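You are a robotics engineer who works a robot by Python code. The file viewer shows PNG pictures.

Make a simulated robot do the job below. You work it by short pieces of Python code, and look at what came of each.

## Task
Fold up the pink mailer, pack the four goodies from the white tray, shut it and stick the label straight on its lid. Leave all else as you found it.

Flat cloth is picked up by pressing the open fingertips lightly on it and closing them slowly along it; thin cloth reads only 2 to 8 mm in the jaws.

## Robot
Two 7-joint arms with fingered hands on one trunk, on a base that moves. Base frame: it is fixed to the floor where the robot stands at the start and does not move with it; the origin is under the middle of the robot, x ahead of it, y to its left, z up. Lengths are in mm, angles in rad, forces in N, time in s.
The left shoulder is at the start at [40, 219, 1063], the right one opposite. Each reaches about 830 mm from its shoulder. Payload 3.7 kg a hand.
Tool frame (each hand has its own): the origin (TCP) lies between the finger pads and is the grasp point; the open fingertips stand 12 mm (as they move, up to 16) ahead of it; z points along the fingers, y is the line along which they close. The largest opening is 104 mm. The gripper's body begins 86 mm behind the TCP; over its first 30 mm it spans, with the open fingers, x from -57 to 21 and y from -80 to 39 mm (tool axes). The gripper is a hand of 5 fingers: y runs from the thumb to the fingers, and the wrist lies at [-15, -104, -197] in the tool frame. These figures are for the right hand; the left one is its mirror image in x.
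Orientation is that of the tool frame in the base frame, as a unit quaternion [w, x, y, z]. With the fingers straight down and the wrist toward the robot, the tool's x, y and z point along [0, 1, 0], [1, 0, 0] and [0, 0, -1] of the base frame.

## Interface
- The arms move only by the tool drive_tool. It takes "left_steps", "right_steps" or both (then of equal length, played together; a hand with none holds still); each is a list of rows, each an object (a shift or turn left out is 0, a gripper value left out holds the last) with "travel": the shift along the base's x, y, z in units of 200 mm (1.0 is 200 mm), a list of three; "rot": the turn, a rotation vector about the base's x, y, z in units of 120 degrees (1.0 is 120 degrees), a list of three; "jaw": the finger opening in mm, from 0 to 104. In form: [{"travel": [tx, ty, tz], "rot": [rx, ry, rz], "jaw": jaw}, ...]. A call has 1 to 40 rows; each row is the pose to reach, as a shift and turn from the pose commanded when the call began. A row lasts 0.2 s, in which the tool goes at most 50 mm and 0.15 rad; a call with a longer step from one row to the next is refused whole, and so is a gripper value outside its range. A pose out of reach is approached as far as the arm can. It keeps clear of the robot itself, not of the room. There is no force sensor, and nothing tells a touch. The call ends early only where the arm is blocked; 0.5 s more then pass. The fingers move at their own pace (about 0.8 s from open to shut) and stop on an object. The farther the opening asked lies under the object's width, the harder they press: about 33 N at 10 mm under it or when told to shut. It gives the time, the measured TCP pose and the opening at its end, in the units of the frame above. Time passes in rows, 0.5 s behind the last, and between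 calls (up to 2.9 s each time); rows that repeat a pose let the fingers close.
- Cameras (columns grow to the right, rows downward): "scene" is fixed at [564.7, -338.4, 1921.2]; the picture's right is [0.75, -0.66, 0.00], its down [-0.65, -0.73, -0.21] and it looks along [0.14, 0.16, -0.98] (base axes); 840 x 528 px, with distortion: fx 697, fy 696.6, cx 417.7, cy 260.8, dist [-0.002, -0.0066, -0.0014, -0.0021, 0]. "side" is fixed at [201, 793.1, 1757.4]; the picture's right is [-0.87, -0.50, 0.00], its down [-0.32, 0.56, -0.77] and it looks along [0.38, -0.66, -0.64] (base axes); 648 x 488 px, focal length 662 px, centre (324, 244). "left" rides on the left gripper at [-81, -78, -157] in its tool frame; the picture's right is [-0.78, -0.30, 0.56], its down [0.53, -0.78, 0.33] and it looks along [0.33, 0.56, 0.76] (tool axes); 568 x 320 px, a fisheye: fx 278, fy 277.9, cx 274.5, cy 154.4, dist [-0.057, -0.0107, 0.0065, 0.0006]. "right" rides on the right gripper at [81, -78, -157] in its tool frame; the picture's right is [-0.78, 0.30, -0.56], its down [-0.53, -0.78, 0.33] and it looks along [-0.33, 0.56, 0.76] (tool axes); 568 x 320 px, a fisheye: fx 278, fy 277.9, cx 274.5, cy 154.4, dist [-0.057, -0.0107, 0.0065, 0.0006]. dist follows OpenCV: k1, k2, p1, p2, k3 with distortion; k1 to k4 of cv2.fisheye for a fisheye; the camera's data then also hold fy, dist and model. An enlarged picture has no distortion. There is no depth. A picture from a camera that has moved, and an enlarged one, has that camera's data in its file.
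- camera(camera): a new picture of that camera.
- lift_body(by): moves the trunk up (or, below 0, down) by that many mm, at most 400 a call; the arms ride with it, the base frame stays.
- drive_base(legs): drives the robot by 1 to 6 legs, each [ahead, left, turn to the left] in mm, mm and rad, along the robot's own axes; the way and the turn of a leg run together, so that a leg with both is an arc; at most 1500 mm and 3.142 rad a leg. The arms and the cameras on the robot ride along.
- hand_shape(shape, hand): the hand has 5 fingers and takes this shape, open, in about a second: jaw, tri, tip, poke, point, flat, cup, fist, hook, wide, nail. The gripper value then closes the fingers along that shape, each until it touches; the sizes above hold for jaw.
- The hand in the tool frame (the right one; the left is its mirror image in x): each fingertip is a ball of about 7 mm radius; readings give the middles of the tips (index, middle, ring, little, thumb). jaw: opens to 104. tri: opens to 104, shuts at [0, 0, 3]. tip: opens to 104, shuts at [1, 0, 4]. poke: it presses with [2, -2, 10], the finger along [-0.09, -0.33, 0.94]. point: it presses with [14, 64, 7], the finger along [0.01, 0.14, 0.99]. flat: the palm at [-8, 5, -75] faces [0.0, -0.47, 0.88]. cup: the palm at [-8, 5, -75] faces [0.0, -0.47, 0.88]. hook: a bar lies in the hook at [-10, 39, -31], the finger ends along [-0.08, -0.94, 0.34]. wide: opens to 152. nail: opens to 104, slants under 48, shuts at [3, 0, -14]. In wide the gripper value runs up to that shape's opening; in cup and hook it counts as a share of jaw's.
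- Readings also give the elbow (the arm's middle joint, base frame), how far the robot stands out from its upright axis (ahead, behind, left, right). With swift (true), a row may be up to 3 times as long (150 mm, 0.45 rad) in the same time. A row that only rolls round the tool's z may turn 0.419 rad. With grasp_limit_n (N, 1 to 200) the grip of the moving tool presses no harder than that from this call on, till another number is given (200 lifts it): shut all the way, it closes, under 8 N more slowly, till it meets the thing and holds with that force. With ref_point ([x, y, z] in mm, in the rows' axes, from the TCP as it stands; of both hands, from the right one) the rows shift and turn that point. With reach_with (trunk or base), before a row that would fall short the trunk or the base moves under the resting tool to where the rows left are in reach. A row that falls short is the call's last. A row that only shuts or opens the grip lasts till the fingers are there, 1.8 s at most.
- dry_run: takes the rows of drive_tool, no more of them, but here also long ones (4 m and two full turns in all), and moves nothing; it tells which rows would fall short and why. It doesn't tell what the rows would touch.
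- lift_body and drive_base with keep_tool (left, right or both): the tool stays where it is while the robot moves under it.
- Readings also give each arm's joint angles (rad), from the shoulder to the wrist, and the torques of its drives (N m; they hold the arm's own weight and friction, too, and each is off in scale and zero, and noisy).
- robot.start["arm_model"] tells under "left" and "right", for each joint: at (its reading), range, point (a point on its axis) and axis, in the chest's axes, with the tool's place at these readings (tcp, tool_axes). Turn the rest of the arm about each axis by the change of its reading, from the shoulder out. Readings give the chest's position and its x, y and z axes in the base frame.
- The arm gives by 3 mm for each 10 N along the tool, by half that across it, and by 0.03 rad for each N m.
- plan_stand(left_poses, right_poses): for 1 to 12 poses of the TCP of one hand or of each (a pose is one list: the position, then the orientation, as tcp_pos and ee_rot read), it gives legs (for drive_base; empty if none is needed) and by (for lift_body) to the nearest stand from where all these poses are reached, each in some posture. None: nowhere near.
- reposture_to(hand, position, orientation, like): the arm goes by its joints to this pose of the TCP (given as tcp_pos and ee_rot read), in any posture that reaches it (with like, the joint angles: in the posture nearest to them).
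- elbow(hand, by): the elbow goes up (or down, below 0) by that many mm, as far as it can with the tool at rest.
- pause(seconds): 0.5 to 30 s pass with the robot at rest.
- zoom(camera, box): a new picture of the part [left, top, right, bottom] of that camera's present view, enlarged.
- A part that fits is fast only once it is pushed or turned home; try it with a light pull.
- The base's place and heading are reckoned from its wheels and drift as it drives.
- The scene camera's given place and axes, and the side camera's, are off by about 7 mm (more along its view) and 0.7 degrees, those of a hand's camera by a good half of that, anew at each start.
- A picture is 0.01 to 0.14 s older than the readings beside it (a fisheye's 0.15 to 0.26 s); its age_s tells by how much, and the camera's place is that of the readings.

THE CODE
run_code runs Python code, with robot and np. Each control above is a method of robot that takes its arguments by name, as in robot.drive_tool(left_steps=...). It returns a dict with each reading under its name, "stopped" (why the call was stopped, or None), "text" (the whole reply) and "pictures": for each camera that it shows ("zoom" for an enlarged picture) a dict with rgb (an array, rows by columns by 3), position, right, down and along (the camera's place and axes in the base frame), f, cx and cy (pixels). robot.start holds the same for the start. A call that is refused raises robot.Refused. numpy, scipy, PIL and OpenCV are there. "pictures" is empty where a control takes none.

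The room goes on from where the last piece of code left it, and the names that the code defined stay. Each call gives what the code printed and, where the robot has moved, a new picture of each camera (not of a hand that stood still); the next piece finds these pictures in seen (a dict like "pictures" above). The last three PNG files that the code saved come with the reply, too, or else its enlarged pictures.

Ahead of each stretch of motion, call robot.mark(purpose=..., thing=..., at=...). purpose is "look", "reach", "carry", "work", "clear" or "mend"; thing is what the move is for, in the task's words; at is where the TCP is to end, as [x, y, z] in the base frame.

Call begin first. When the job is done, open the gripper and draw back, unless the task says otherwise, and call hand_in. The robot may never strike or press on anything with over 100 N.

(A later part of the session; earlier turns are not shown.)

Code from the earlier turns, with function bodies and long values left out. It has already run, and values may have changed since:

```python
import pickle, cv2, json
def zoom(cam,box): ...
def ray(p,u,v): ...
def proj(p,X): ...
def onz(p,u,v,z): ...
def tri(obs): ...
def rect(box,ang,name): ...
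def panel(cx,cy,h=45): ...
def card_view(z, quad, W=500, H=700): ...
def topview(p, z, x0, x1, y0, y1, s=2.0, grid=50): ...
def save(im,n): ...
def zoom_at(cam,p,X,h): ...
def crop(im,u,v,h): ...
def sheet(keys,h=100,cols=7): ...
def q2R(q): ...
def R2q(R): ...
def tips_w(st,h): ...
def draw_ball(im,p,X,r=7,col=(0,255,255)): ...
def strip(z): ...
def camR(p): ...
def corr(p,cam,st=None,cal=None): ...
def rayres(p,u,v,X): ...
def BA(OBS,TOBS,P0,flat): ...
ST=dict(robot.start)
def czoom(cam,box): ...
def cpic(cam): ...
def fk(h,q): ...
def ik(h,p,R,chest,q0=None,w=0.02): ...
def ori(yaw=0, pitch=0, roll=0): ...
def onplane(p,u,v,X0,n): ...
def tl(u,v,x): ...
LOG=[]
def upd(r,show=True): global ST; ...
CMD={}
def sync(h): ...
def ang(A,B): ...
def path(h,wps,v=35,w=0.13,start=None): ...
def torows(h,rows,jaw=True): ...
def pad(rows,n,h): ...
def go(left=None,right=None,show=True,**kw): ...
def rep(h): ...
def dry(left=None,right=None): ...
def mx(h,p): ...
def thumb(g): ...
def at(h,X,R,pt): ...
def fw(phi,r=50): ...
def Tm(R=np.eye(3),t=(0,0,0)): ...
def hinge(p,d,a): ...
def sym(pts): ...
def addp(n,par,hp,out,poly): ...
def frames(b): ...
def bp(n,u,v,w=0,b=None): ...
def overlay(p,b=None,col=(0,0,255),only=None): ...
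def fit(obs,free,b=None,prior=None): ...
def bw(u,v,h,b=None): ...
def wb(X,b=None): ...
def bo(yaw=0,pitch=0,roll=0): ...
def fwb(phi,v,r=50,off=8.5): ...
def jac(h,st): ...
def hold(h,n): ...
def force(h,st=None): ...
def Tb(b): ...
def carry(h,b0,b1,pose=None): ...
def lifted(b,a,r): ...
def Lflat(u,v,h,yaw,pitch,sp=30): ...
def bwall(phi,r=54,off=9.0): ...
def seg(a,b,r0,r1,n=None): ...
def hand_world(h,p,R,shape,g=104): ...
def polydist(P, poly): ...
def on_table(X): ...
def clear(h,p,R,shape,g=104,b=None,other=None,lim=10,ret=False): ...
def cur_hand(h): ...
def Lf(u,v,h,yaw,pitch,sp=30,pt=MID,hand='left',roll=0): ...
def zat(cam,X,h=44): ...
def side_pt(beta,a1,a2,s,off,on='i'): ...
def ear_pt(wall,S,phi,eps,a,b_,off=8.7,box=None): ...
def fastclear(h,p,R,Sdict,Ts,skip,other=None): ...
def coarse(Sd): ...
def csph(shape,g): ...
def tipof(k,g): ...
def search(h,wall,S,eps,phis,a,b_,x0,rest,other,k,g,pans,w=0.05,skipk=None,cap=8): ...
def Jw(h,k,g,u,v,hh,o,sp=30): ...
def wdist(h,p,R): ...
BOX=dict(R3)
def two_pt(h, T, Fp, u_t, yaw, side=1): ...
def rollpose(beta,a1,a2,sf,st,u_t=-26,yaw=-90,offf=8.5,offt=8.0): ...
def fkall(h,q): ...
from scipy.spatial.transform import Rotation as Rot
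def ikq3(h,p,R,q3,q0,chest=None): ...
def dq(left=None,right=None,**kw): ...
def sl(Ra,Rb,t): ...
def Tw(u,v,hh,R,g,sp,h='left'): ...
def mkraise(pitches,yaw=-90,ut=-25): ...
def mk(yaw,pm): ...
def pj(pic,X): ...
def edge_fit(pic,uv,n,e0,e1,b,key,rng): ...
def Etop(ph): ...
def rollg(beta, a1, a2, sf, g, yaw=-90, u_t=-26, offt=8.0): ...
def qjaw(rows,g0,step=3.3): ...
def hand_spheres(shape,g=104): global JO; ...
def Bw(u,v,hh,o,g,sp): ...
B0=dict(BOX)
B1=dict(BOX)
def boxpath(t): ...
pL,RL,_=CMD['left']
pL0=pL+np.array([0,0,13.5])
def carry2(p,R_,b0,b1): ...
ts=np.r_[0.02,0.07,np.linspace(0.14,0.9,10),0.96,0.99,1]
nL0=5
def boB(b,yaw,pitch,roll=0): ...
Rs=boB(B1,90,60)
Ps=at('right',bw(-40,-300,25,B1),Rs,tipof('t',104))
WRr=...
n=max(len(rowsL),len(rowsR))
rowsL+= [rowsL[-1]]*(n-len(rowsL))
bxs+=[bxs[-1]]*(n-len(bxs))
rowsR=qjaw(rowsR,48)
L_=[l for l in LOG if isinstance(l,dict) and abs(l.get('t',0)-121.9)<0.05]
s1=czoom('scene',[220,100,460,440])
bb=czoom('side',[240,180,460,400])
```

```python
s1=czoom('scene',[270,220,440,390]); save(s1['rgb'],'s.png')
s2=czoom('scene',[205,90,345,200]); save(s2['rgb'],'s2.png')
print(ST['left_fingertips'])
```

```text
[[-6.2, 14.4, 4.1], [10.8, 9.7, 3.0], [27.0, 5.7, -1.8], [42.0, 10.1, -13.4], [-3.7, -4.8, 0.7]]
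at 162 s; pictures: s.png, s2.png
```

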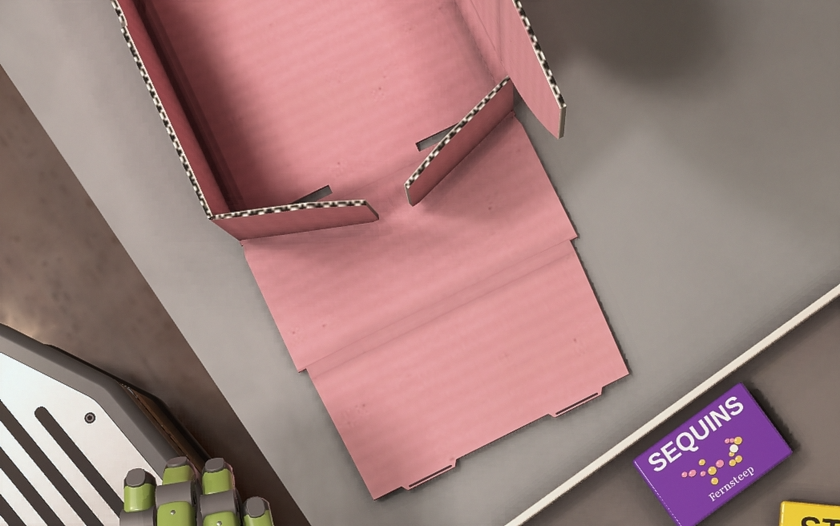

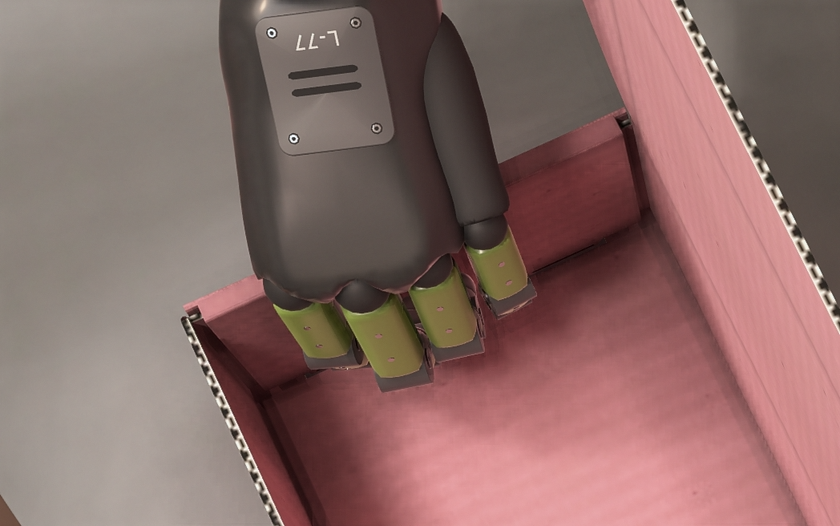

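```python
obs=[(s1,629,374,'iR',(68.4,-257.2)),(s1,374,500,'iR',(-68.4,-257.2)),(s1,578,237,'oR',(75.7,-185)),(s1,299,372,'oR',(-75.7,-185)),(s1,210,217,'F',(-142.4,-113.5)),(s1,509,80,'B',(142.3,-113.3)),
(s1,365,202,'eFR',(-124.3,-183)),(s1,407,186,'eBR',(123.5,-183)),(s2,184,320,'F',(-142.4,113.5)),(s2,625,108,'oL',(75.7,185))]
b0=dict(BOX); b0.update(x=650,y=15,yaw=-15)
res=fit(obs,['x','y','yaw','F','B','eFR','eBR'],b=b0)
BOX.update({k:float(res[k]) for k in ['x','y','yaw','F','B','eFR','eBR']})
pL,RL,_=CMD['left']; print(np.round(wb(pL),1))
yaw_now=np.degrees(np.arctan2(RL[1,1],RL[0,1]))-BOX['yaw']; print(yaw_now)
W_=[(pL+np.array([0,0,0.]),RL,40,10),Bw(-20,108,75,(-100,0,0),40,25),Bw(-14,80,105,(-94,0,0),50,35),Bw(2,-30,110,(-90,0,0),90,45),Bw(8,-84,92,(-90,-0.5,0),104,30),Bw(8,-88,50,(-90,-0.7,0),104,25),Bw(8,-86,12,(-90,-0.7,0),104,14)]
rows=[(pL,RL,40)]*2+qjaw(path('left',W_[1:],start=(pL,RL,40)),40); print(dq(left=rows))
for i,(p,R_,g) in enumerate(rows): print(i,np.round(wb(p)),round(g),clear('left',p,R_,'jaw',g,other=cur_hand('right'),lim=10))
```

```text
{'x': np.float64(649.5), 'y': np.float64(6.7), 'yaw': np.float64(-15.5), 'F': np.float64(87.4), 'B': np.float64(88.7), 'eFR': np.float64(71.2), 'eBR': np.float64(69.8)} res [0.5 0.8 0.6 0.6 1.7 0.8 0.3 0.8 1.1 2.4]
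[-20.7 118.2  23. ]
-109.0473522372576
every row is in reach
0 [-21. 118.  23.] 40 i/iL:4 i/sL:7 i/eFL:8 m/iL:10
1 [-21. 118.  23.] 40 i/iL:4 i/sL:7 i/eFL:8 m/iL:10
2 [-21. 116.  46.] 40 i/iL:7
3 [-20. 110.  69.] 40 
4 [-17.  95.  95.] 46 
5 [-11.  65. 107.] 57 
6 [ -5.  21. 109.] 72 
7 [  1. -23. 110.] 87 
8 [  5. -57. 106.] 95 
9 [  8. -82.  95.] 102 wrist/tuck:6 palm/lid:10 palm/dR:10
10 [  8. -86.  77.] 102 wrist/tuck:2 palm/dR:9 palm/lid:9
11 [  8. -88.  51.] 102 wrist/tuck:1 m/eBR:4 i/eBR:4 i/eFR:7 palm/dR:8 palm/lid:9
12 [  8. -88.  35.] 102 i/eBR:1 wrist/tuck:1 i/eFR:3 m/eBR:4 wrist/lid:5 palm/dR:8 palm/lid:8 l/eBR:9 r/eBR:9
13 [  8. -87.  21.] 102 i/eBR:-0 wrist/tuck:0 i/eFR:1 wrist/lid:1 l/eBR:2 m/eBR:3 r/eBR:5 palm/dR:8 palm/lid:8 m/oR:9
14 [  8. -86.  12.] 102 l/eBR:-3 r/eBR:-1 i/eBR:-1 m/oR:-0 wrist/lid:0 wrist/tuck:0 i/eFR:1 i/oR:1 m/eBR:2 m/desk:2 t/base:3 i/desk:3 r/oR:4 t/desk:5 r/desk:6 palm/dR:8 palm/lid:8
at 162 s; pictures: scene, side
```

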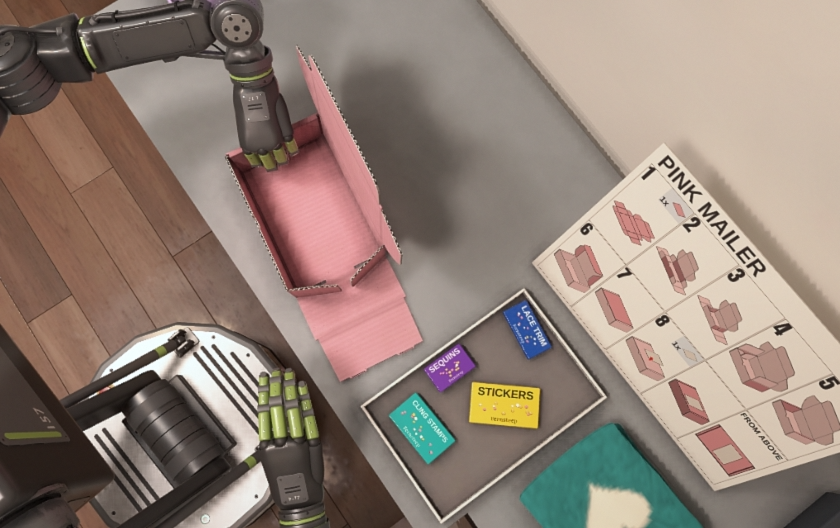

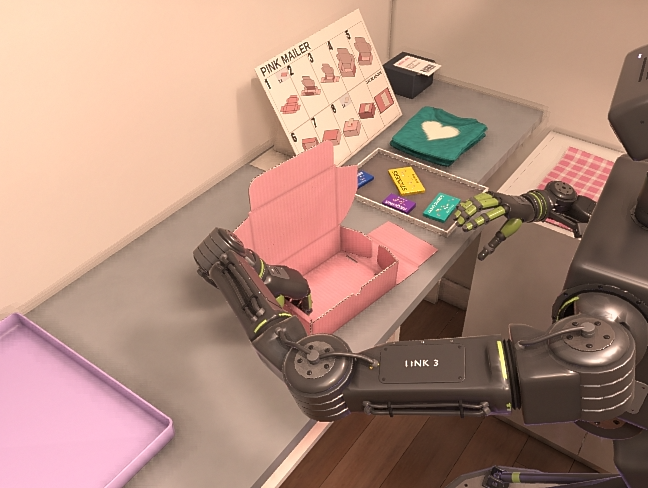

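```python
oI=(-81,0.3,0)
W_=[Bw(-20,110,75,(-102,0,0),40,25),Bw(-16,80,105,(-94,0,0),50,35),Bw(-10,-30,110,(-84,0,0),90,45),Bw(-7,-88,92,oI,104,30),Bw(-6,-94,50,oI,104,25),Bw(-6,-91,14,oI,104,14),Bw(-6,-91,5,oI,104,6)]
rows=[(pL,RL,40)]*2+qjaw(path('left',W_,start=(pL,RL,40)),40)
rows=[(p,R_,104 if g>100 else g) for p,R_,g in rows]
for i,(p,R_,g) in list(enumerate(rows))[8:]: print(i,np.round(wb(p)),round(g),clear('left',p,R_,'jaw',g,other=cur_hand('right'),lim=10))
ok=dq(left=rows); print(ok)
if ok.startswith('every'):
    robot.mark(purpose='reach',thing='pink mailer right outer wall',at=[float(x) for x in rows[-1][0]])
    r=go(left=rows)
    print([ (k,np.round(wb(v),1).tolist()) for k,v in zip('imrlt',tips_w(ST,'left'))])
    s2=czoom('scene',[205,90,345,200]); save(s2['rgb'],'s2.png')
    save(overlay(cpic('scene')),'s.png'); bb=czoom('side',[240,220,420,360]); save(overlay(bb),'b.png')
```

```text
8 [ -8. -66. 104.] 97 
9 [ -7. -88.  93.] 104 
10 [ -6. -93.  70.] 104 
11 [ -6. -94.  46.] 104 m/eBR:6 i/eFR:7 r/eBR:10
12 [ -6. -93.  30.] 104 i/eFR:1 l/eBR:3 m/eBR:5 r/eBR:7 i/eBR:8
13 [ -6. -91.  18.] 104 i/eFR:-5 l/eBR:-4 r/eBR:2 m/eBR:4 i/eBR:7 m/oR:7 i/oR:8 t/base:8 m/desk:10
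14 [ -6. -91.  10.] 104 l/eBR:-8 i/eFR:-7 r/eBR:-3 m/oR:-1 i/oR:-0 t/base:-0 m/desk:2 i/desk:2 t/desk:2 r/oR:3 m/eBR:4 r/desk:6 i/eBR:6
15 [ -6. -91.   5.] 104 l/eBR:-11 i/eFR:-7 r/eBR:-6 m/oR:-6 i/oR:-5 t/base:-5 m/desk:-3 i/desk:-3 t/desk:-3 r/oR:-2 r/desk:1 m/eBR:2 i/eBR:6
every row is in reach
left at [621.0, -81.7, 873.6] err [ 1.6 -2.3  6.3] rot err [-1.1 -0.2  0.3] gap 97.5 q [1.29, 0.229, -1.415, 1.297, 1.71, -1.051, -0.744] tau [12.24, -2.57, 3.13, 2.03, -0.38, -0.5, 0.3] t 166.1
[('i', [-0.6, -150.9, 9.3]), ('m', [16.6, -148.1, 9.4]), ('r', [33.1, -147.5, 12.0]), ('l', [46.8, -141.6, 32.2]), ('t', [-13.6, -33.9, 7.6])]
at 167 s; pictures: scene, left, side, s2.png, s.png, b.png
```

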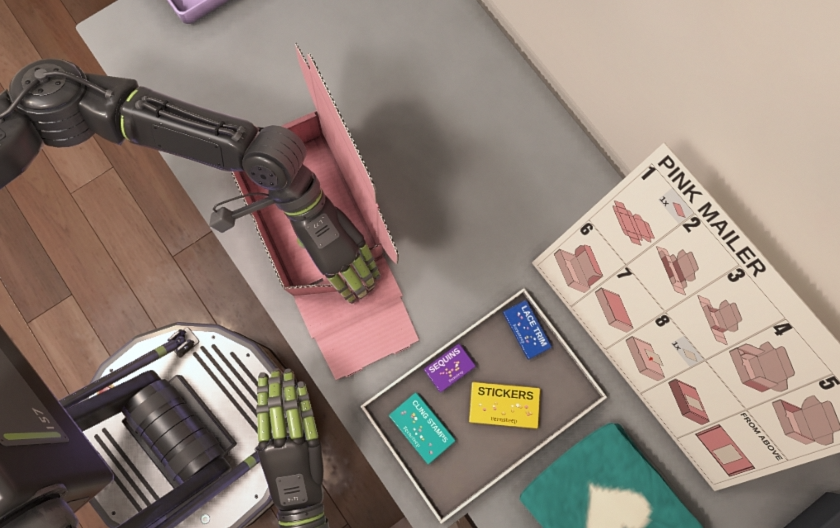

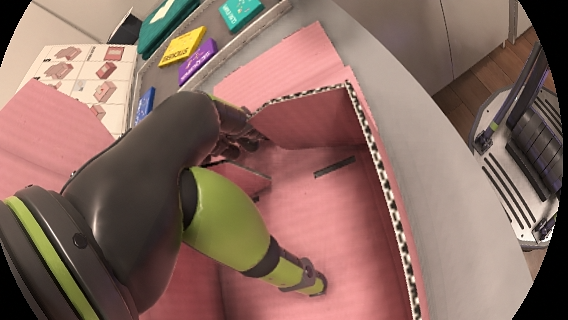

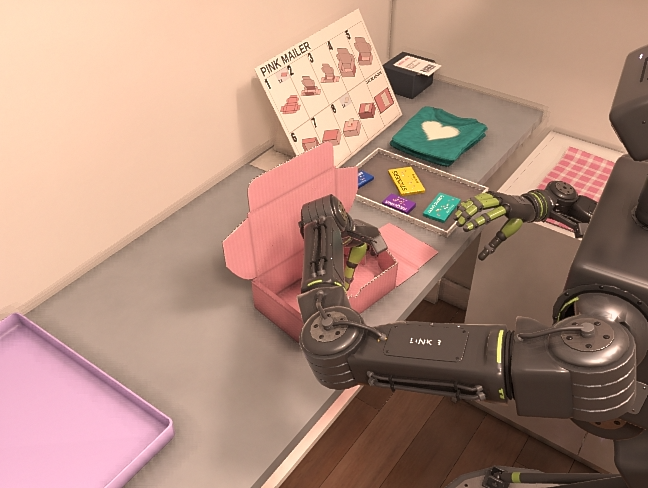

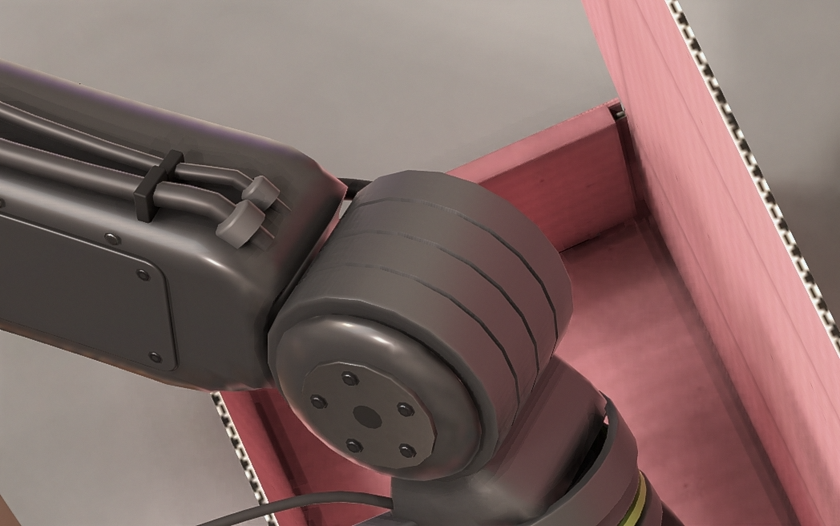

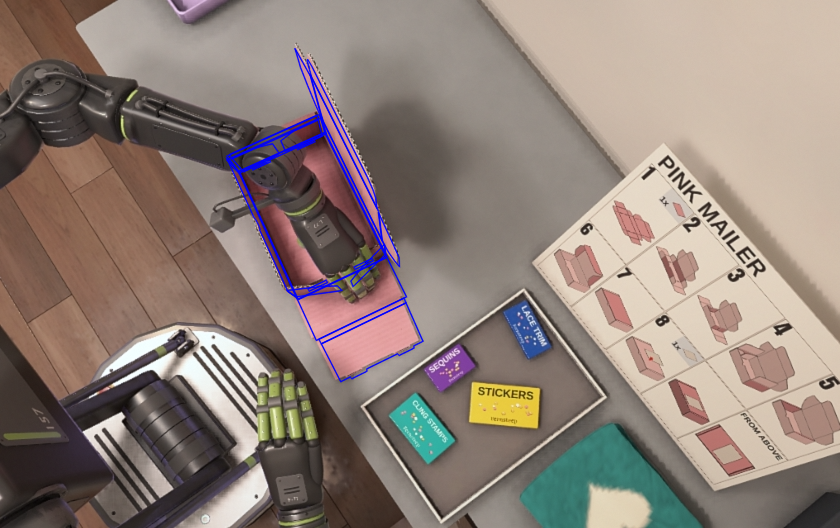

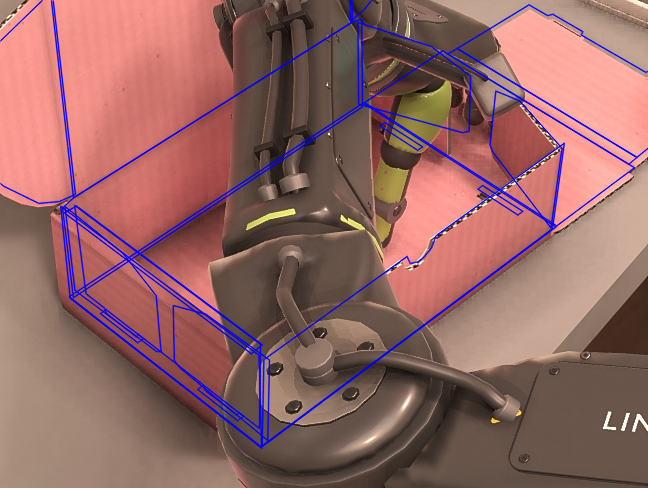

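```python
def findcorner(pic,X,rad=14):
    # strongest corner near the projected point
    uv=pj(pic,X); g_=pic['rgb'].astype(np.float32); red=g_[...,0]-g_[...,1]
    H=cv2.cornerMinEigenVal(cv2.GaussianBlur(red,(0,0),1.2),7); x0,y0=int(uv[0]),int(uv[1])
    sub=H[max(y0-rad,0):y0+rad,max(x0-rad,0):x0+rad]; j,i=np.unravel_index(sub.argmax(),sub.shape); return max(x0-rad,0)+i,max(y0-rad,0)+j
s1=czoom('scene',[270,220,440,390]); save(s1['rgb'],'s.png')
```

```text
at 167 s; pictures: s.png
```

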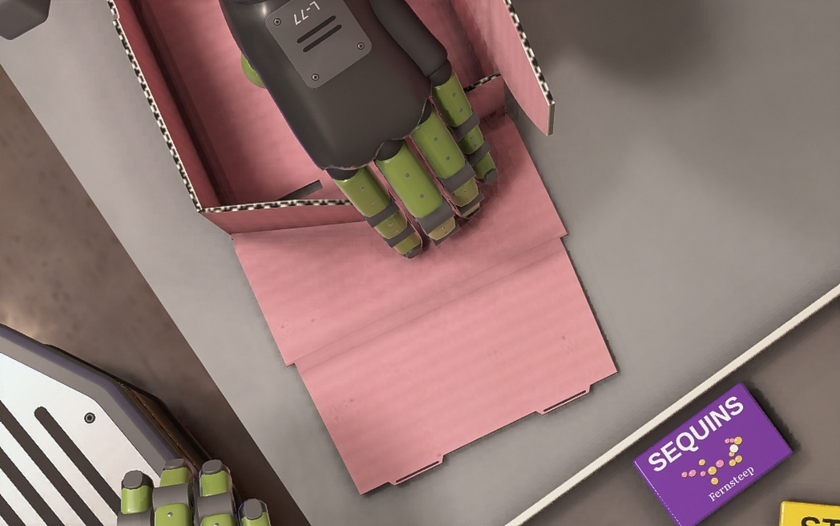

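```python
obs=[(s1,618,372,'iR',(68.4,-257.2)),(s1,362,495,'iR',(-68.4,-257.2)),(s1,567,234,'oR',(75.7,-185)),(s1,287,366,'oR',(-75.7,-185)),(s1,199,211,'F',(-142.4,-113.5))]
res=fit(obs,['x','y','yaw','F'],b=dict(BOX)); BOX.update({k:float(res[k]) for k in ['x','y','yaw','F']})
B0=dict(BOX); B1=dict(BOX); B1.update(x=616,y=15,yaw=-32)
pL,RL,_=CMD['left']
def blend(b0,b1,t):
    b=dict(b0)
    for k in ('x','y','yaw'): b[k]=b0[k]+(b1[k]-b0[k])*t
    return b
rowsL=[(*carry2(pL,RL,B0,blend(B0,B1,t)),104) for t in (0.08,0.25,0.45,0.65,0.83,0.95,1)]
pe,Re,_=rowsL[-1]; rowsL+=[(pe+np.array([0,0,-4.]),Re,104),(pe+np.array([0,0,-7.]),Re,104)]
print(dq(left=rowsL))
robot.mark(purpose='carry',thing='pink mailer, right panel over the desk edge',at=[float(x) for x in pe])
r=go(left=rowsL); BOX.update(B1)
s1=czoom('scene',[230,220,400,390]); save(overlay(s1),'s.png')
bb=czoom('side',[330,200,510,340]); save(overlay(bb),'b.png')
```

```text
{'x': np.float64(648.7), 'y': np.float64(10.9), 'yaw': np.float64(-16.1), 'F': np.float64(87.3)} res [0.6 0.7 0.2 0.4 1.7]
every row is in reach
left at [563.2, -69.4, 873.2] err [ 0.1 -5.5 12.9] rot err [-1.2  0.2  0.8] gap 93.0 q [1.255, 0.279, -1.396, 1.447, 1.772, -1.159, -0.908] tau [7.64, 0.54, -1.41, 1.4, -1.28, -2.15, -0.08] t 169.0
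at 170 s; pictures: scene, left, side, s.png, b.png
```

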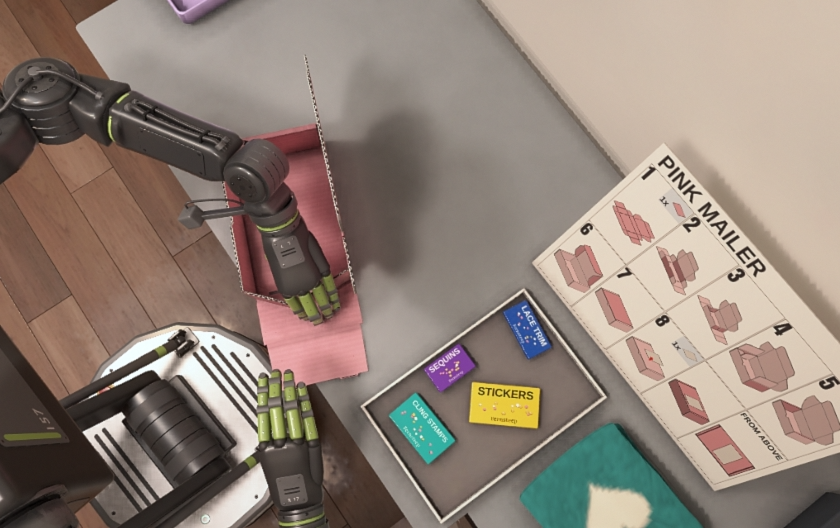

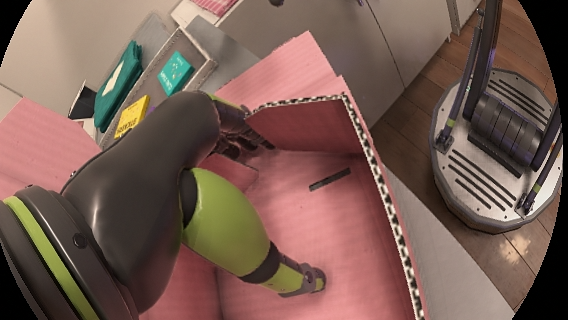

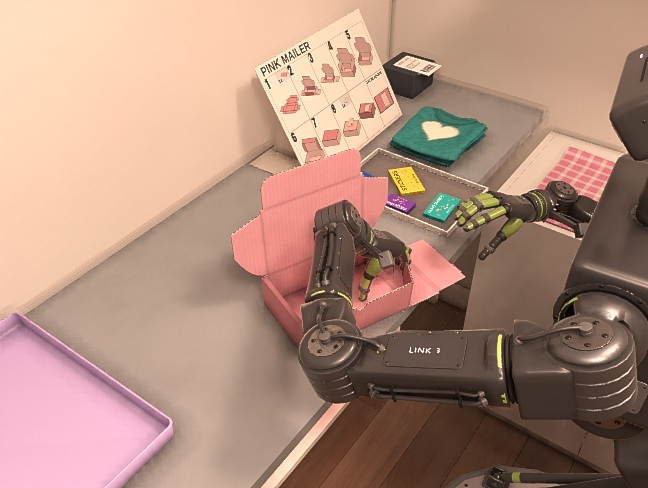

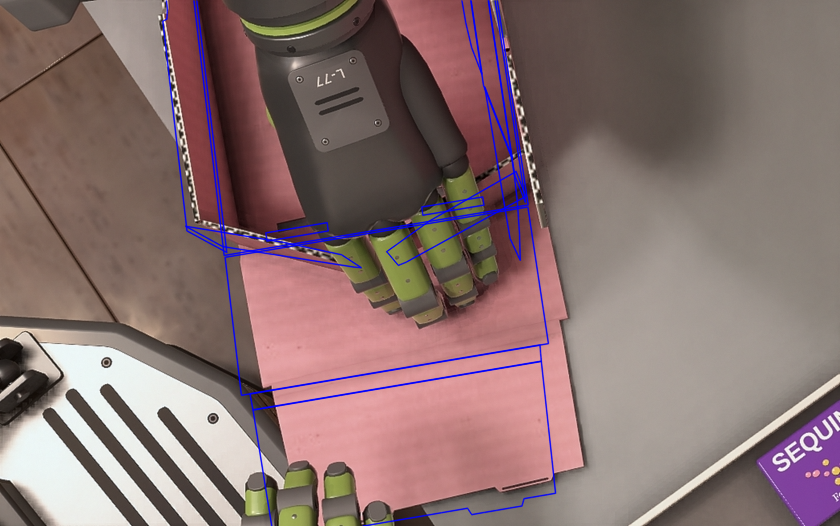

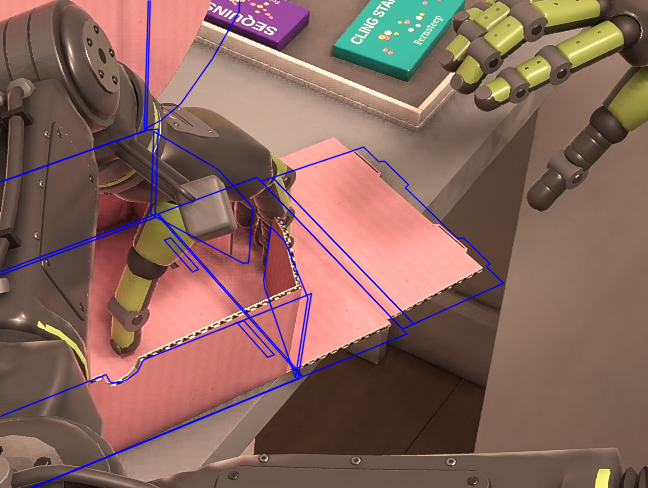

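```python
obs=[(s1,584,466,'iR',(68.4,-257.2)),(s1,567,318,'oR',(75.7,-185)),(s1,261,390,'oR',(-75.7,-185)),(s1,196,220,'F',(-142.4,-113.5)),(bb,333,138,'iR',(68.4,-257.2)),(bb,483,268,'iR',(-68.4,-257.2)),(bb,298,288,'F',(-142.4,-113.5))]
res=fit(obs,['x','y','yaw','F'],b=dict(BOX)); BOX.update({k:float(res[k]) for k in ['x','y','yaw','F']}); BOX.update(eFR=74,eBR=84)
print([ (k,np.round(wb(v),1).tolist()) for k,v in zip('imrlt',tips_w(ST,'left'))])
def TR(u,v,hh,pitch,g,sp,yaw=90): return Tw(u,v,hh,bo(yaw,pitch),g,sp,h='right')
def arc1(th,s=54,off=8.4):
    t=np.radians(th); return -(185+s*np.cos(t)+off*np.sin(t)), s*np.sin(t)-off*np.cos(t)-1.3
ut=-45
WP=[TR(ut,-280,-18,60,104,25),TR(ut,-262,-26,60,104,20),TR(ut,-241,-25,60,104,16)]
for th in (0,20,45,70,90,103): WP.append(TR(ut,*arc1(th),60,104,14))
rows=path('right',WP); print(len(rows),dq(right=rows))
for i,(p,R_,g) in enumerate(rows):
    X=p+R_@tipof('t',g); tv=wb(X); b_=dict(BOX); b_['sR']=float(max(0,np.degrees(np.arctan2(tv[2],-tv[1]-185))+9)) if i>3 else 0
    print(i,np.round(tv),round(b_['sR']),round(X[0]-(521+0.082*(X[1]-135))),clear('right',p,R_,'jaw',g,b=b_,other=cur_hand('left'),lim=12))
b_=dict(BOX); b_['sR']=103; print(clear('left',np.array(ST['left_tcp_pos']),q2R(ST['left_ee_rot']),'jaw',95,b=b_,lim=8))
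```

```text
{'x': np.float64(620.1), 'y': np.float64(20.1), 'yaw': np.float64(-28.8), 'F': np.float64(86.4)} res [0.7 0.4 2.3 2.2 0.7 0.6 1.5]
[('i', [-5.8, -156.6, 6.4]), ('m', [11.5, -161.7, 8.4]), ('r', [28.2, -161.8, 11.7]), ('l', [42.7, -156.7, 31.4]), ('t', [-14.0, -48.3, 6.9])]
13 every row is in reach
0 [ -50. -294.    1.] 0 -58 
1 [ -45. -281.  -17.] 0 -48 
2 [ -45. -265.  -26.] 0 -41 t/iR:12
3 [ -45. -246.  -26.] 0 -34 t/iR:-2
4 [ -45. -240.  -21.] 0 -31 t/iR:-9
5 [ -45. -239.   -5.] 3 -31 t/iR:-9
6 [ -45. -239.    8.] 17 -30 t/iR:-10
7 [ -45. -235.   21.] 31 -29 t/iR:-7
8 [ -45. -228.   32.] 46 -26 t/iR:-1
9 [ -45. -219.   42.] 60 -22 t/iR:-0
10 [ -45. -207.   49.] 74 -18 t/iR:0
11 [ -45. -194.   53.] 89 -12 t/iR:0
12 [ -45. -181.   53.] 103 -7 t/iR:1
m/iR:-3 t/base:-0 m/oR:1 i/oR:2 t/desk:2 m/desk:4 i/desk:4 r/iR:5 i/eFR:5 r/oR:5 r/desk:8
at 172 s; pictures: scene, side
```

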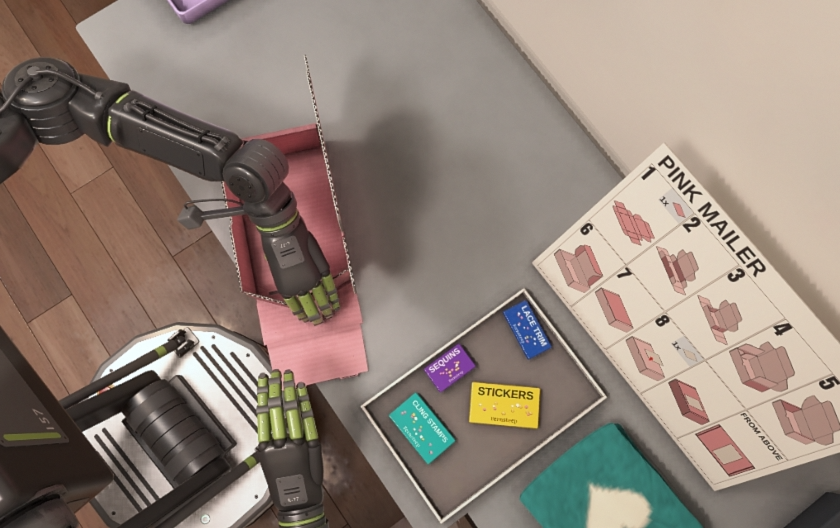

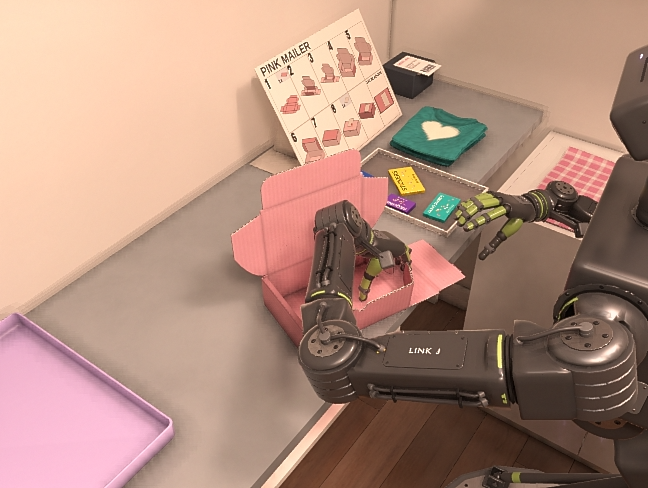

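```python
WP=[TR(ut,-280,-20,61,104,25),TR(ut,-260,-32,62,104,20),TR(ut,-237,-30,62,104,16),TR(ut,-235,-8,62,104,14)]
for th in (22,45,70,90,100): WP.append(TR(ut,*arc1(th,s=52),60,104,14))
rows=path('right',WP); print(len(rows),dq(right=rows))
robot.mark(purpose='work',thing='pink mailer right inner wall crease',at=[float(x) for x in rows[-1][0]])
r=go(right=rows); rep('left')
b_=dict(BOX); b_['sR']=100
s1=czoom('scene',[230,220,400,390]); save(overlay(s1,b_),'s.png')
bb=czoom('side',[330,200,510,340]); save(overlay(bb,b_),'b.png')
```

```text
13 every row is in reach
right at [502.9, -95.0, 965.6] err [-2.4  0.4 -0.2] rot err [-0.   0.3  0.3] gap 98.1 q [-0.202, 0.469, 0.038, 2.241, 1.85, -0.817, -1.114] tau [4.44, 2.38, 3.24, 5.5, 0.91, 0.54, 0.06] t 176.7
left at [564.4, -69.4, 873.2] err [ 1.3 -5.5 12.9] rot err [-1.2  0.2  0.7] gap 92.3 q [1.255, 0.279, -1.398, 1.449, 1.768, -1.159, -0.908] tau [7.53, -0.57, -1.44, 1.19, -1.2, -1.81, -0.1] t 176.7
at 177 s; pictures: scene, right, side, s.png, b.png
```

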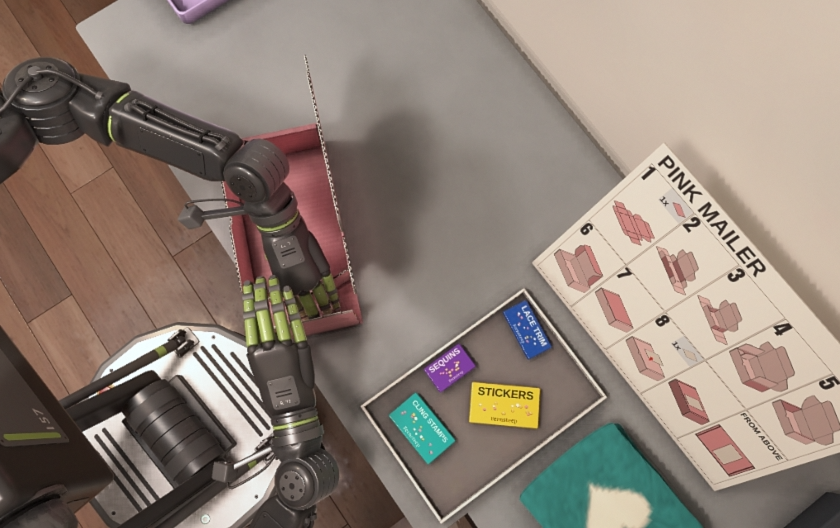

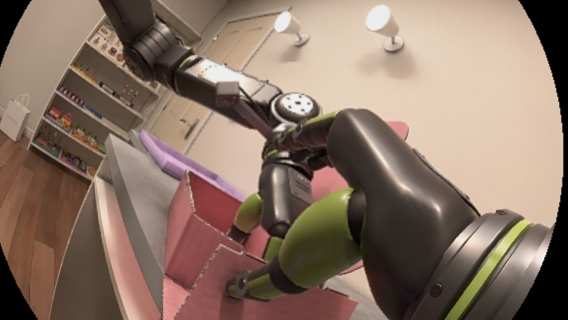

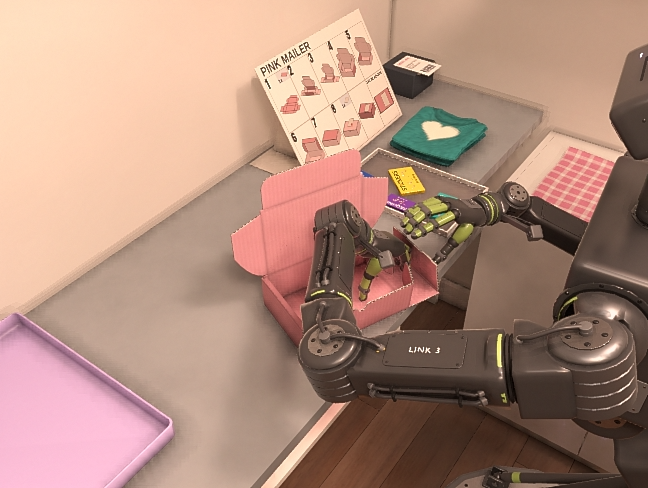

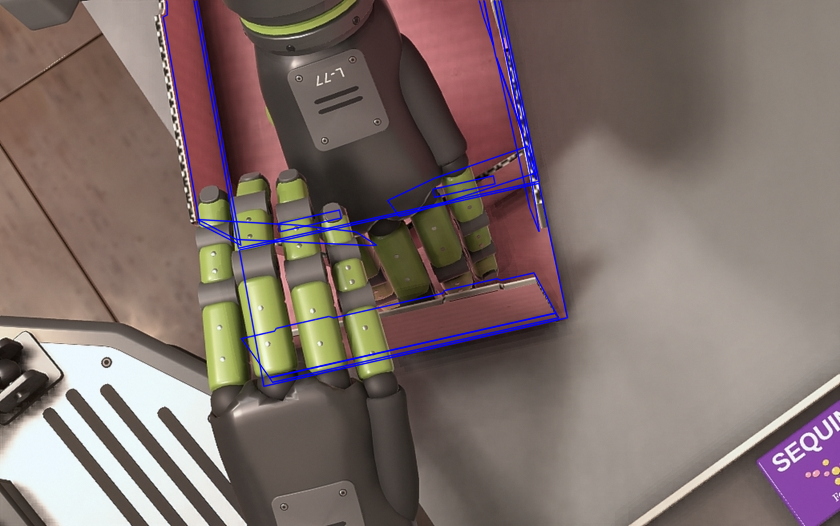

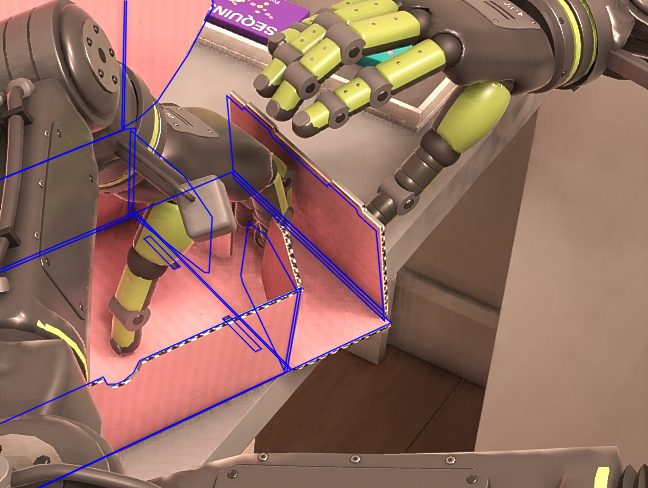

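```python
def spR(beta,a1,a2,s,off,on): v,hh=side_pt(beta,a1,a2,s,off,on); return -v,hh
oI=(-81,0.3,0)
pL,RL,_=CMD['left']; pm=wb(np.array(ST['left_tcp_pos'])); print(pm)
WL=[Bw(pm[0],pm[1],14,oI,104,9),Bw(pm[0],pm[1]-2,50,oI,104,25),Bw(-10,-88,88,oI,104,35),Bw(-10,-20,95,oI,76,45),Bw(-10,34,65,oI,60,35),Bw(-10,42,22,oI,60,22),Bw(-10,42,-2,oI,60,9)]
rL=[CMD['left']]*2+qjaw(path('left',WL),104); rL=[(p,R_,60 if g<64 else g) for p,R_,g in rL]
WRa=[TR(-47,-212,44,60,104,14),TR(-50,-232,26,62,104,14),TR(-55,-235,-8,65,104,14)]
rRa=path('right',WRa); n=len(rL)
WRb=[TR(-60,-210,-26,68,104,16),TR(-62,-180,-27,68,104,16),TR(-62,-174,-8,68,104,14)]
for be,pi,u_ in ((20,66,-60),(40,63,-54),(60,60,-44),(78,58,-32),(93,57,-22)): WRb.append(TR(u_,*spR(be,55,0,55,8.3,'o'),pi,104,13))
rRb=path('right',WRb,start=rRa[-1])
rR=rRa+[rRa[-1]]*(n-2-len(rRa))+rRb; rL2=rL+[rL[-1]]*(len(rR)-n); print(n,len(rRa),len(rRb),len(rR)); print(dq(left=rL2,right=rR))
for i in range(len(rR)):
    p,R_,g=rR[i]; X=p+R_@tipof('t',g); tv=wb(X); b_=dict(BOX); b_.update(sR=max(52,100-22*i),eFR=70,eBR=70)
    if i>=n+2: b_['oR']=float(max(0,np.degrees(np.arctan2(tv[2],-tv[1]-116))+9))
    if b_['oR']>20: b_.update(eFR=90,eBR=90)
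    oh=hand_world('left',rL2[i][0],rL2[i][1],'jaw',rL2[i][2])
    print(i,np.round(tv),round(b_['oR']),'R:',clear('right',p,R_,'jaw',g,b=b_,other=oh,lim=8),'| L',np.round(wb(rL2[i][0])),clear('left',*rL2[i][:2],'jaw',rL2[i][2],b=b_,lim=6) if i<n else '')
```

```text
[  -5.7 -105.2   10.9]
15 7 13 26
every row is in reach
0 [ -46. -197.   49.] 0 R:  | L [ -10. -101.   -2.] m/oR:-9 t/base:-8 r/oR:-8 i/oR:-8 t/desk:-8 l/eBR:-8 i/desk:-7 m/desk:-7 i/eFR:-7 r/desk:-6 r/eBR:-1 m/iR:4 palm/eBR:5 palm/eFR:6
1 [ -47. -209.   45.] 0 R: t/iR:6 | L [ -10. -101.   -2.] m/oR:-9 t/base:-8 r/oR:-8 i/oR:-8 t/desk:-8 l/eBR:-8 i/desk:-7 m/desk:-7 i/eFR:-7 r/desk:-6 r/eBR:-1 palm/eBR:5 palm/eFR:6
2 [ -48. -221.   39.] 0 R: t/iR:-1 | L [  -7. -103.    3.] m/oR:-8 i/oR:-7 t/base:-7 m/desk:-5 i/desk:-5 t/desk:-4 r/oR:-4 l/eBR:-3 i/eFR:-2 r/desk:-1 r/eBR:3
3 [ -49. -230.   30.] 0 R:  | L [  -6. -105.   14.] m/oR:3 i/eFR:4 i/oR:4 t/base:4 l/eBR:5 m/desk:6
4 [ -51. -233.   19.] 0 R:  | L [  -6. -107.   37.] 
5 [ -54. -235.    7.] 0 R:  | L [  -7. -103.   68.] 
6 [ -55. -235.   -8.] 0 R:  | L [-11. -80.  90.] 
7 [ -55. -235.   -8.] 0 R:  | L [-10. -33.  95.] 
8 [ -55. -235.   -8.] 0 R:  | L [-10.   5.  89.] 
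9 [ -55. -235.   -8.] 0 R:  | L [-10.  32.  68.] 
10 [ -55. -235.   -8.] 0 R:  | L [-10.  39.  47.] 
11 [ -55. -235.   -8.] 0 R:  | L [-10.  42.  25.] 
12 [ -55. -235.   -8.] 0 R:  | L [-10.  42.  13.] m/base:2 i/base:2 t/base:2 m/desk:4 i/desk:5 t/desk:5 r/base:6
13 [ -58. -222.  -21.] 0 R:  | L [-10.  42.   3.] m/base:-8 i/base:-8 t/base:-7 m/desk:-6 i/desk:-5 t/desk:-5 r/base:-4 r/desk:-2
14 [ -60. -207.  -26.] 0 R:  | L [-10.  42.  -2.] t/base:-9 m/base:-8 r/base:-8 i/base:-8 t/desk:-8 i/desk:-7 m/desk:-7 r/desk:-7
15 [ -62. -188.  -27.] 0 R: palm/iR:6 | L [-10.  42.  -2.] 
16 [ -62. -178.  -25.] 0 R: palm/iR:0 t/oR:6 t/sR:6 t/iR:7 | L [-10.  42.  -2.] 
17 [ -62. -174.  -10.] 0 R: t/sR:-9 t/oR:-9 t/iR:-7 thenar/iR:-1 | L [-10.  42.  -2.] 
18 [ -61. -172.    3.] 12 R: t/oR:-8 t/sR:-8 t/iR:-5 thenar/iR:8 | L [-10.  42.  -2.] 
19 [ -59. -168.   15.] 26 R: t/sR:-5 t/oR:-5 t/iR:-1 | L [-10.  42.  -2.] 
20 [ -54. -163.   27.] 38 R: t/oR:-2 t/sR:-2 t/iR:3 | L [-10.  42.  -2.] 
21 [ -49. -157.   36.] 50 R: t/oR:-1 t/sR:0 t/iR:7 | L [-10.  42.  -2.] 
22 [ -43. -149.   43.] 62 R: t/oR:-0 t/sR:3 | L [-10.  42.  -2.] 
23 [ -36. -140.   49.] 73 R: t/oR:-0 t/sR:4 | L [-10.  42.  -2.] 
24 [ -29. -131.   52.] 83 R: t/oR:0 t/sR:6 | L [-10.  42.  -2.] 
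25 [ -22. -121.   54.] 94 R: t/oR:0 t/eFR:0 t/sR:7 | L [-10.  42.  -2.]
at 179 s; pictures: scene, side
```

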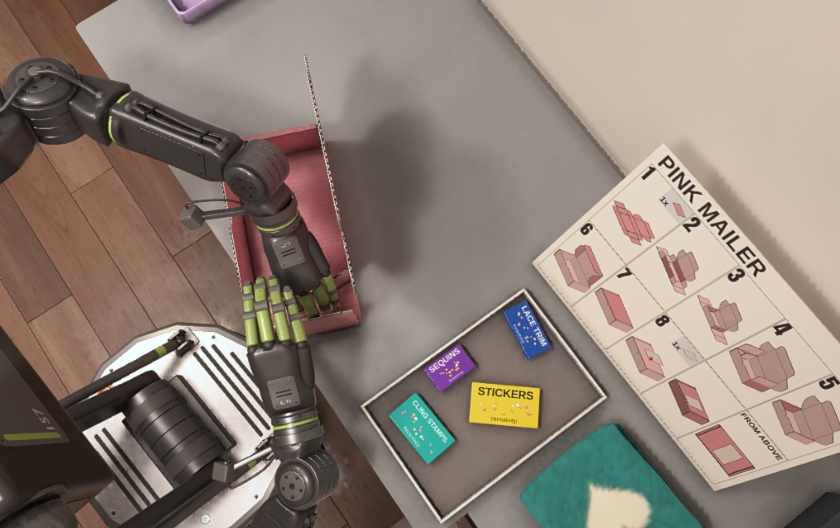

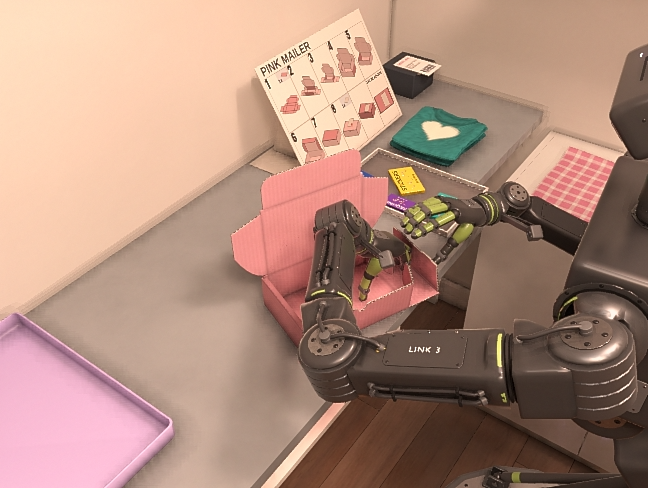

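```python
robot.mark(purpose='reach',thing='pink mailer right outer wall',at=[float(x) for x in rR[16][0]])
r=go(left=rL2[:17],right=rR[:17])
b_=dict(BOX); b_.update(sR=52,eFR=70,eBR=70)
s1=czoom('scene',[230,220,400,390]); save(overlay(s1,b_),'s.png')
bb=czoom('side',[330,200,510,340]); save(overlay(bb,b_),'b.png')
lc=cpic('left'); save(overlay(lc,b_,only=['eFR','eBR','oR','iR']),'l.png')
```

```text
left at [632.0, 58.2, 874.3] err [ 0.5 -3.5 14. ] rot err [-0.2 -0.6  0.2] gap 61.2 q [1.255, 0.476, -1.316, 1.295, 1.871, -1.321, -1.206] tau [6.07, 0.51, -0.49, 0.19, -1.65, -0.25, 0.0] t 184.0
right at [490.6, -90.1, 892.4] err [ 1.  -1.6 -0.1] rot err [-0.1 -0.2 -0. ] gap 104.1 q [-0.311, 0.234, 0.07, 1.984, 2.054, -1.031, -1.604] tau [3.06, 0.75, 1.75, 6.11, 0.83, 0.0, 0.13] t 184.0
at 184 s; pictures: scene, right, left, side, s.png, b.png, l.png
```

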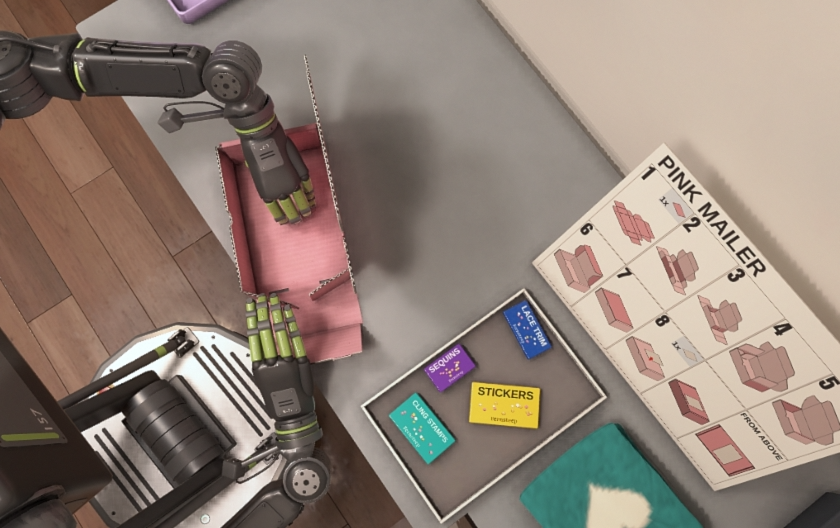

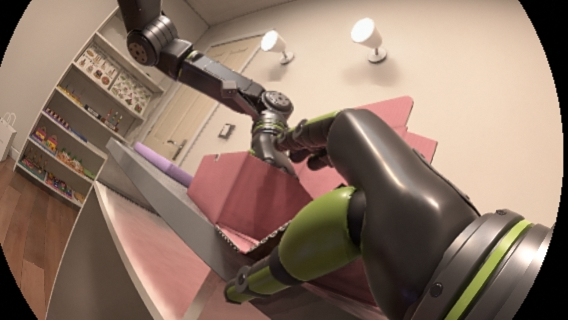

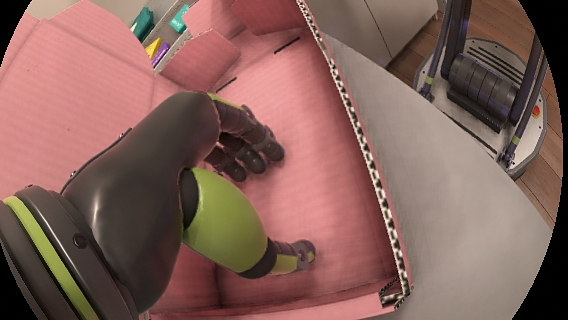

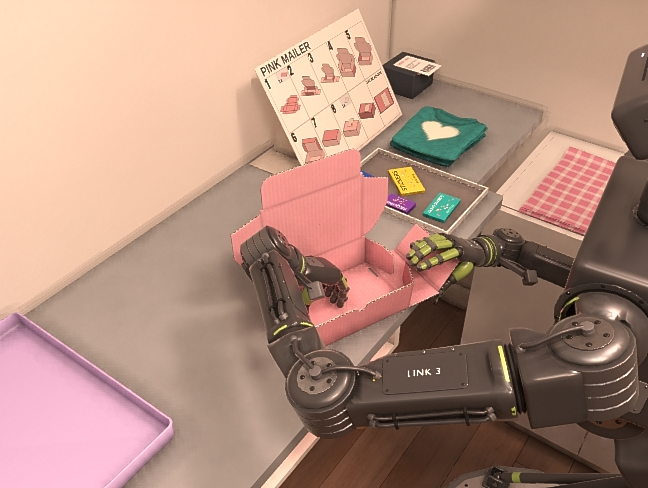

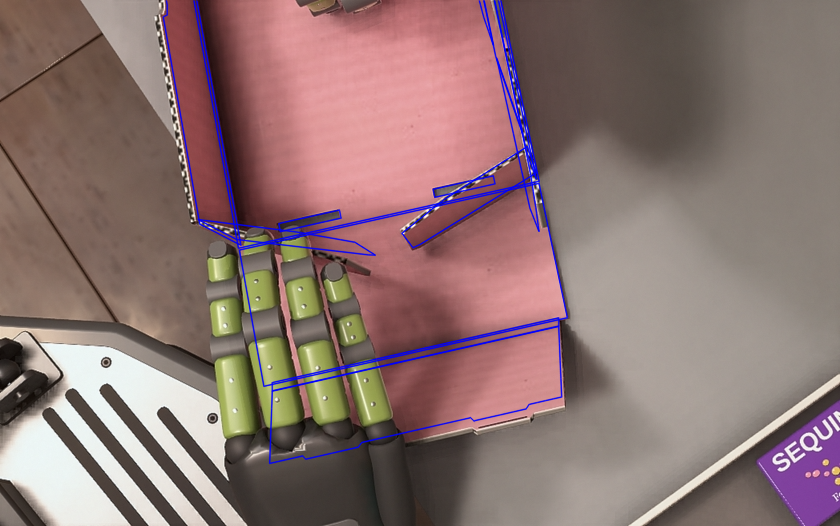

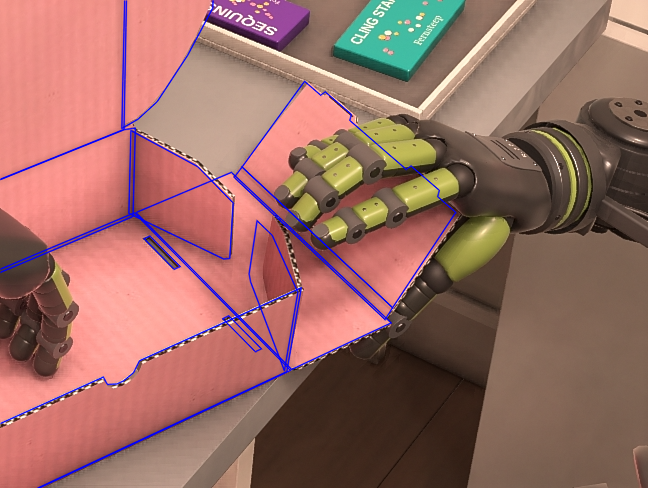

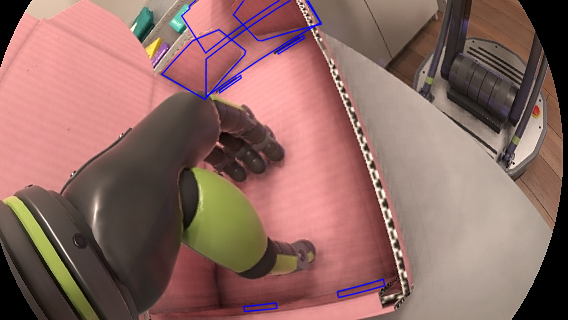

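```python
robot.mark(purpose='work',thing='pink mailer right side wall',at=[float(x) for x in rR[-1][0]])
r=go(right=rR[17:21]); rep('left')
b_=dict(BOX); b_.update(oR=40,sR=50,eFR=86,eBR=86)
s1=czoom('scene',[230,220,400,390]); save(overlay(s1,b_),'s.png')
bb=czoom('side',[330,200,510,340]); save(overlay(bb,b_),'b.png')
```

```text
right at [504.3, -77.8, 939.0] err [-1.3 -2.6 -3.6] rot err [-0.2  0.2  0. ] gap 104.8 q [-0.225, 0.353, 0.0, 2.155, 1.881, -0.853, -1.286] tau [8.55, -0.44, 2.95, 9.33, 2.03, 1.44, 0.09] t 185.3
left at [633.5, 57.6, 877.0] err [ 2.  -4.1 16.7] rot err [-1.5 -0.1  0.4] gap 61.0 q [1.251, 0.482, -1.304, 1.288, 1.89, -1.323, -1.216] tau [3.9, -1.17, -2.69, 0.51, -2.22, -0.86, -0.09] t 185.3
at 185 s; pictures: scene, right, left, side, s.png, b.png
```

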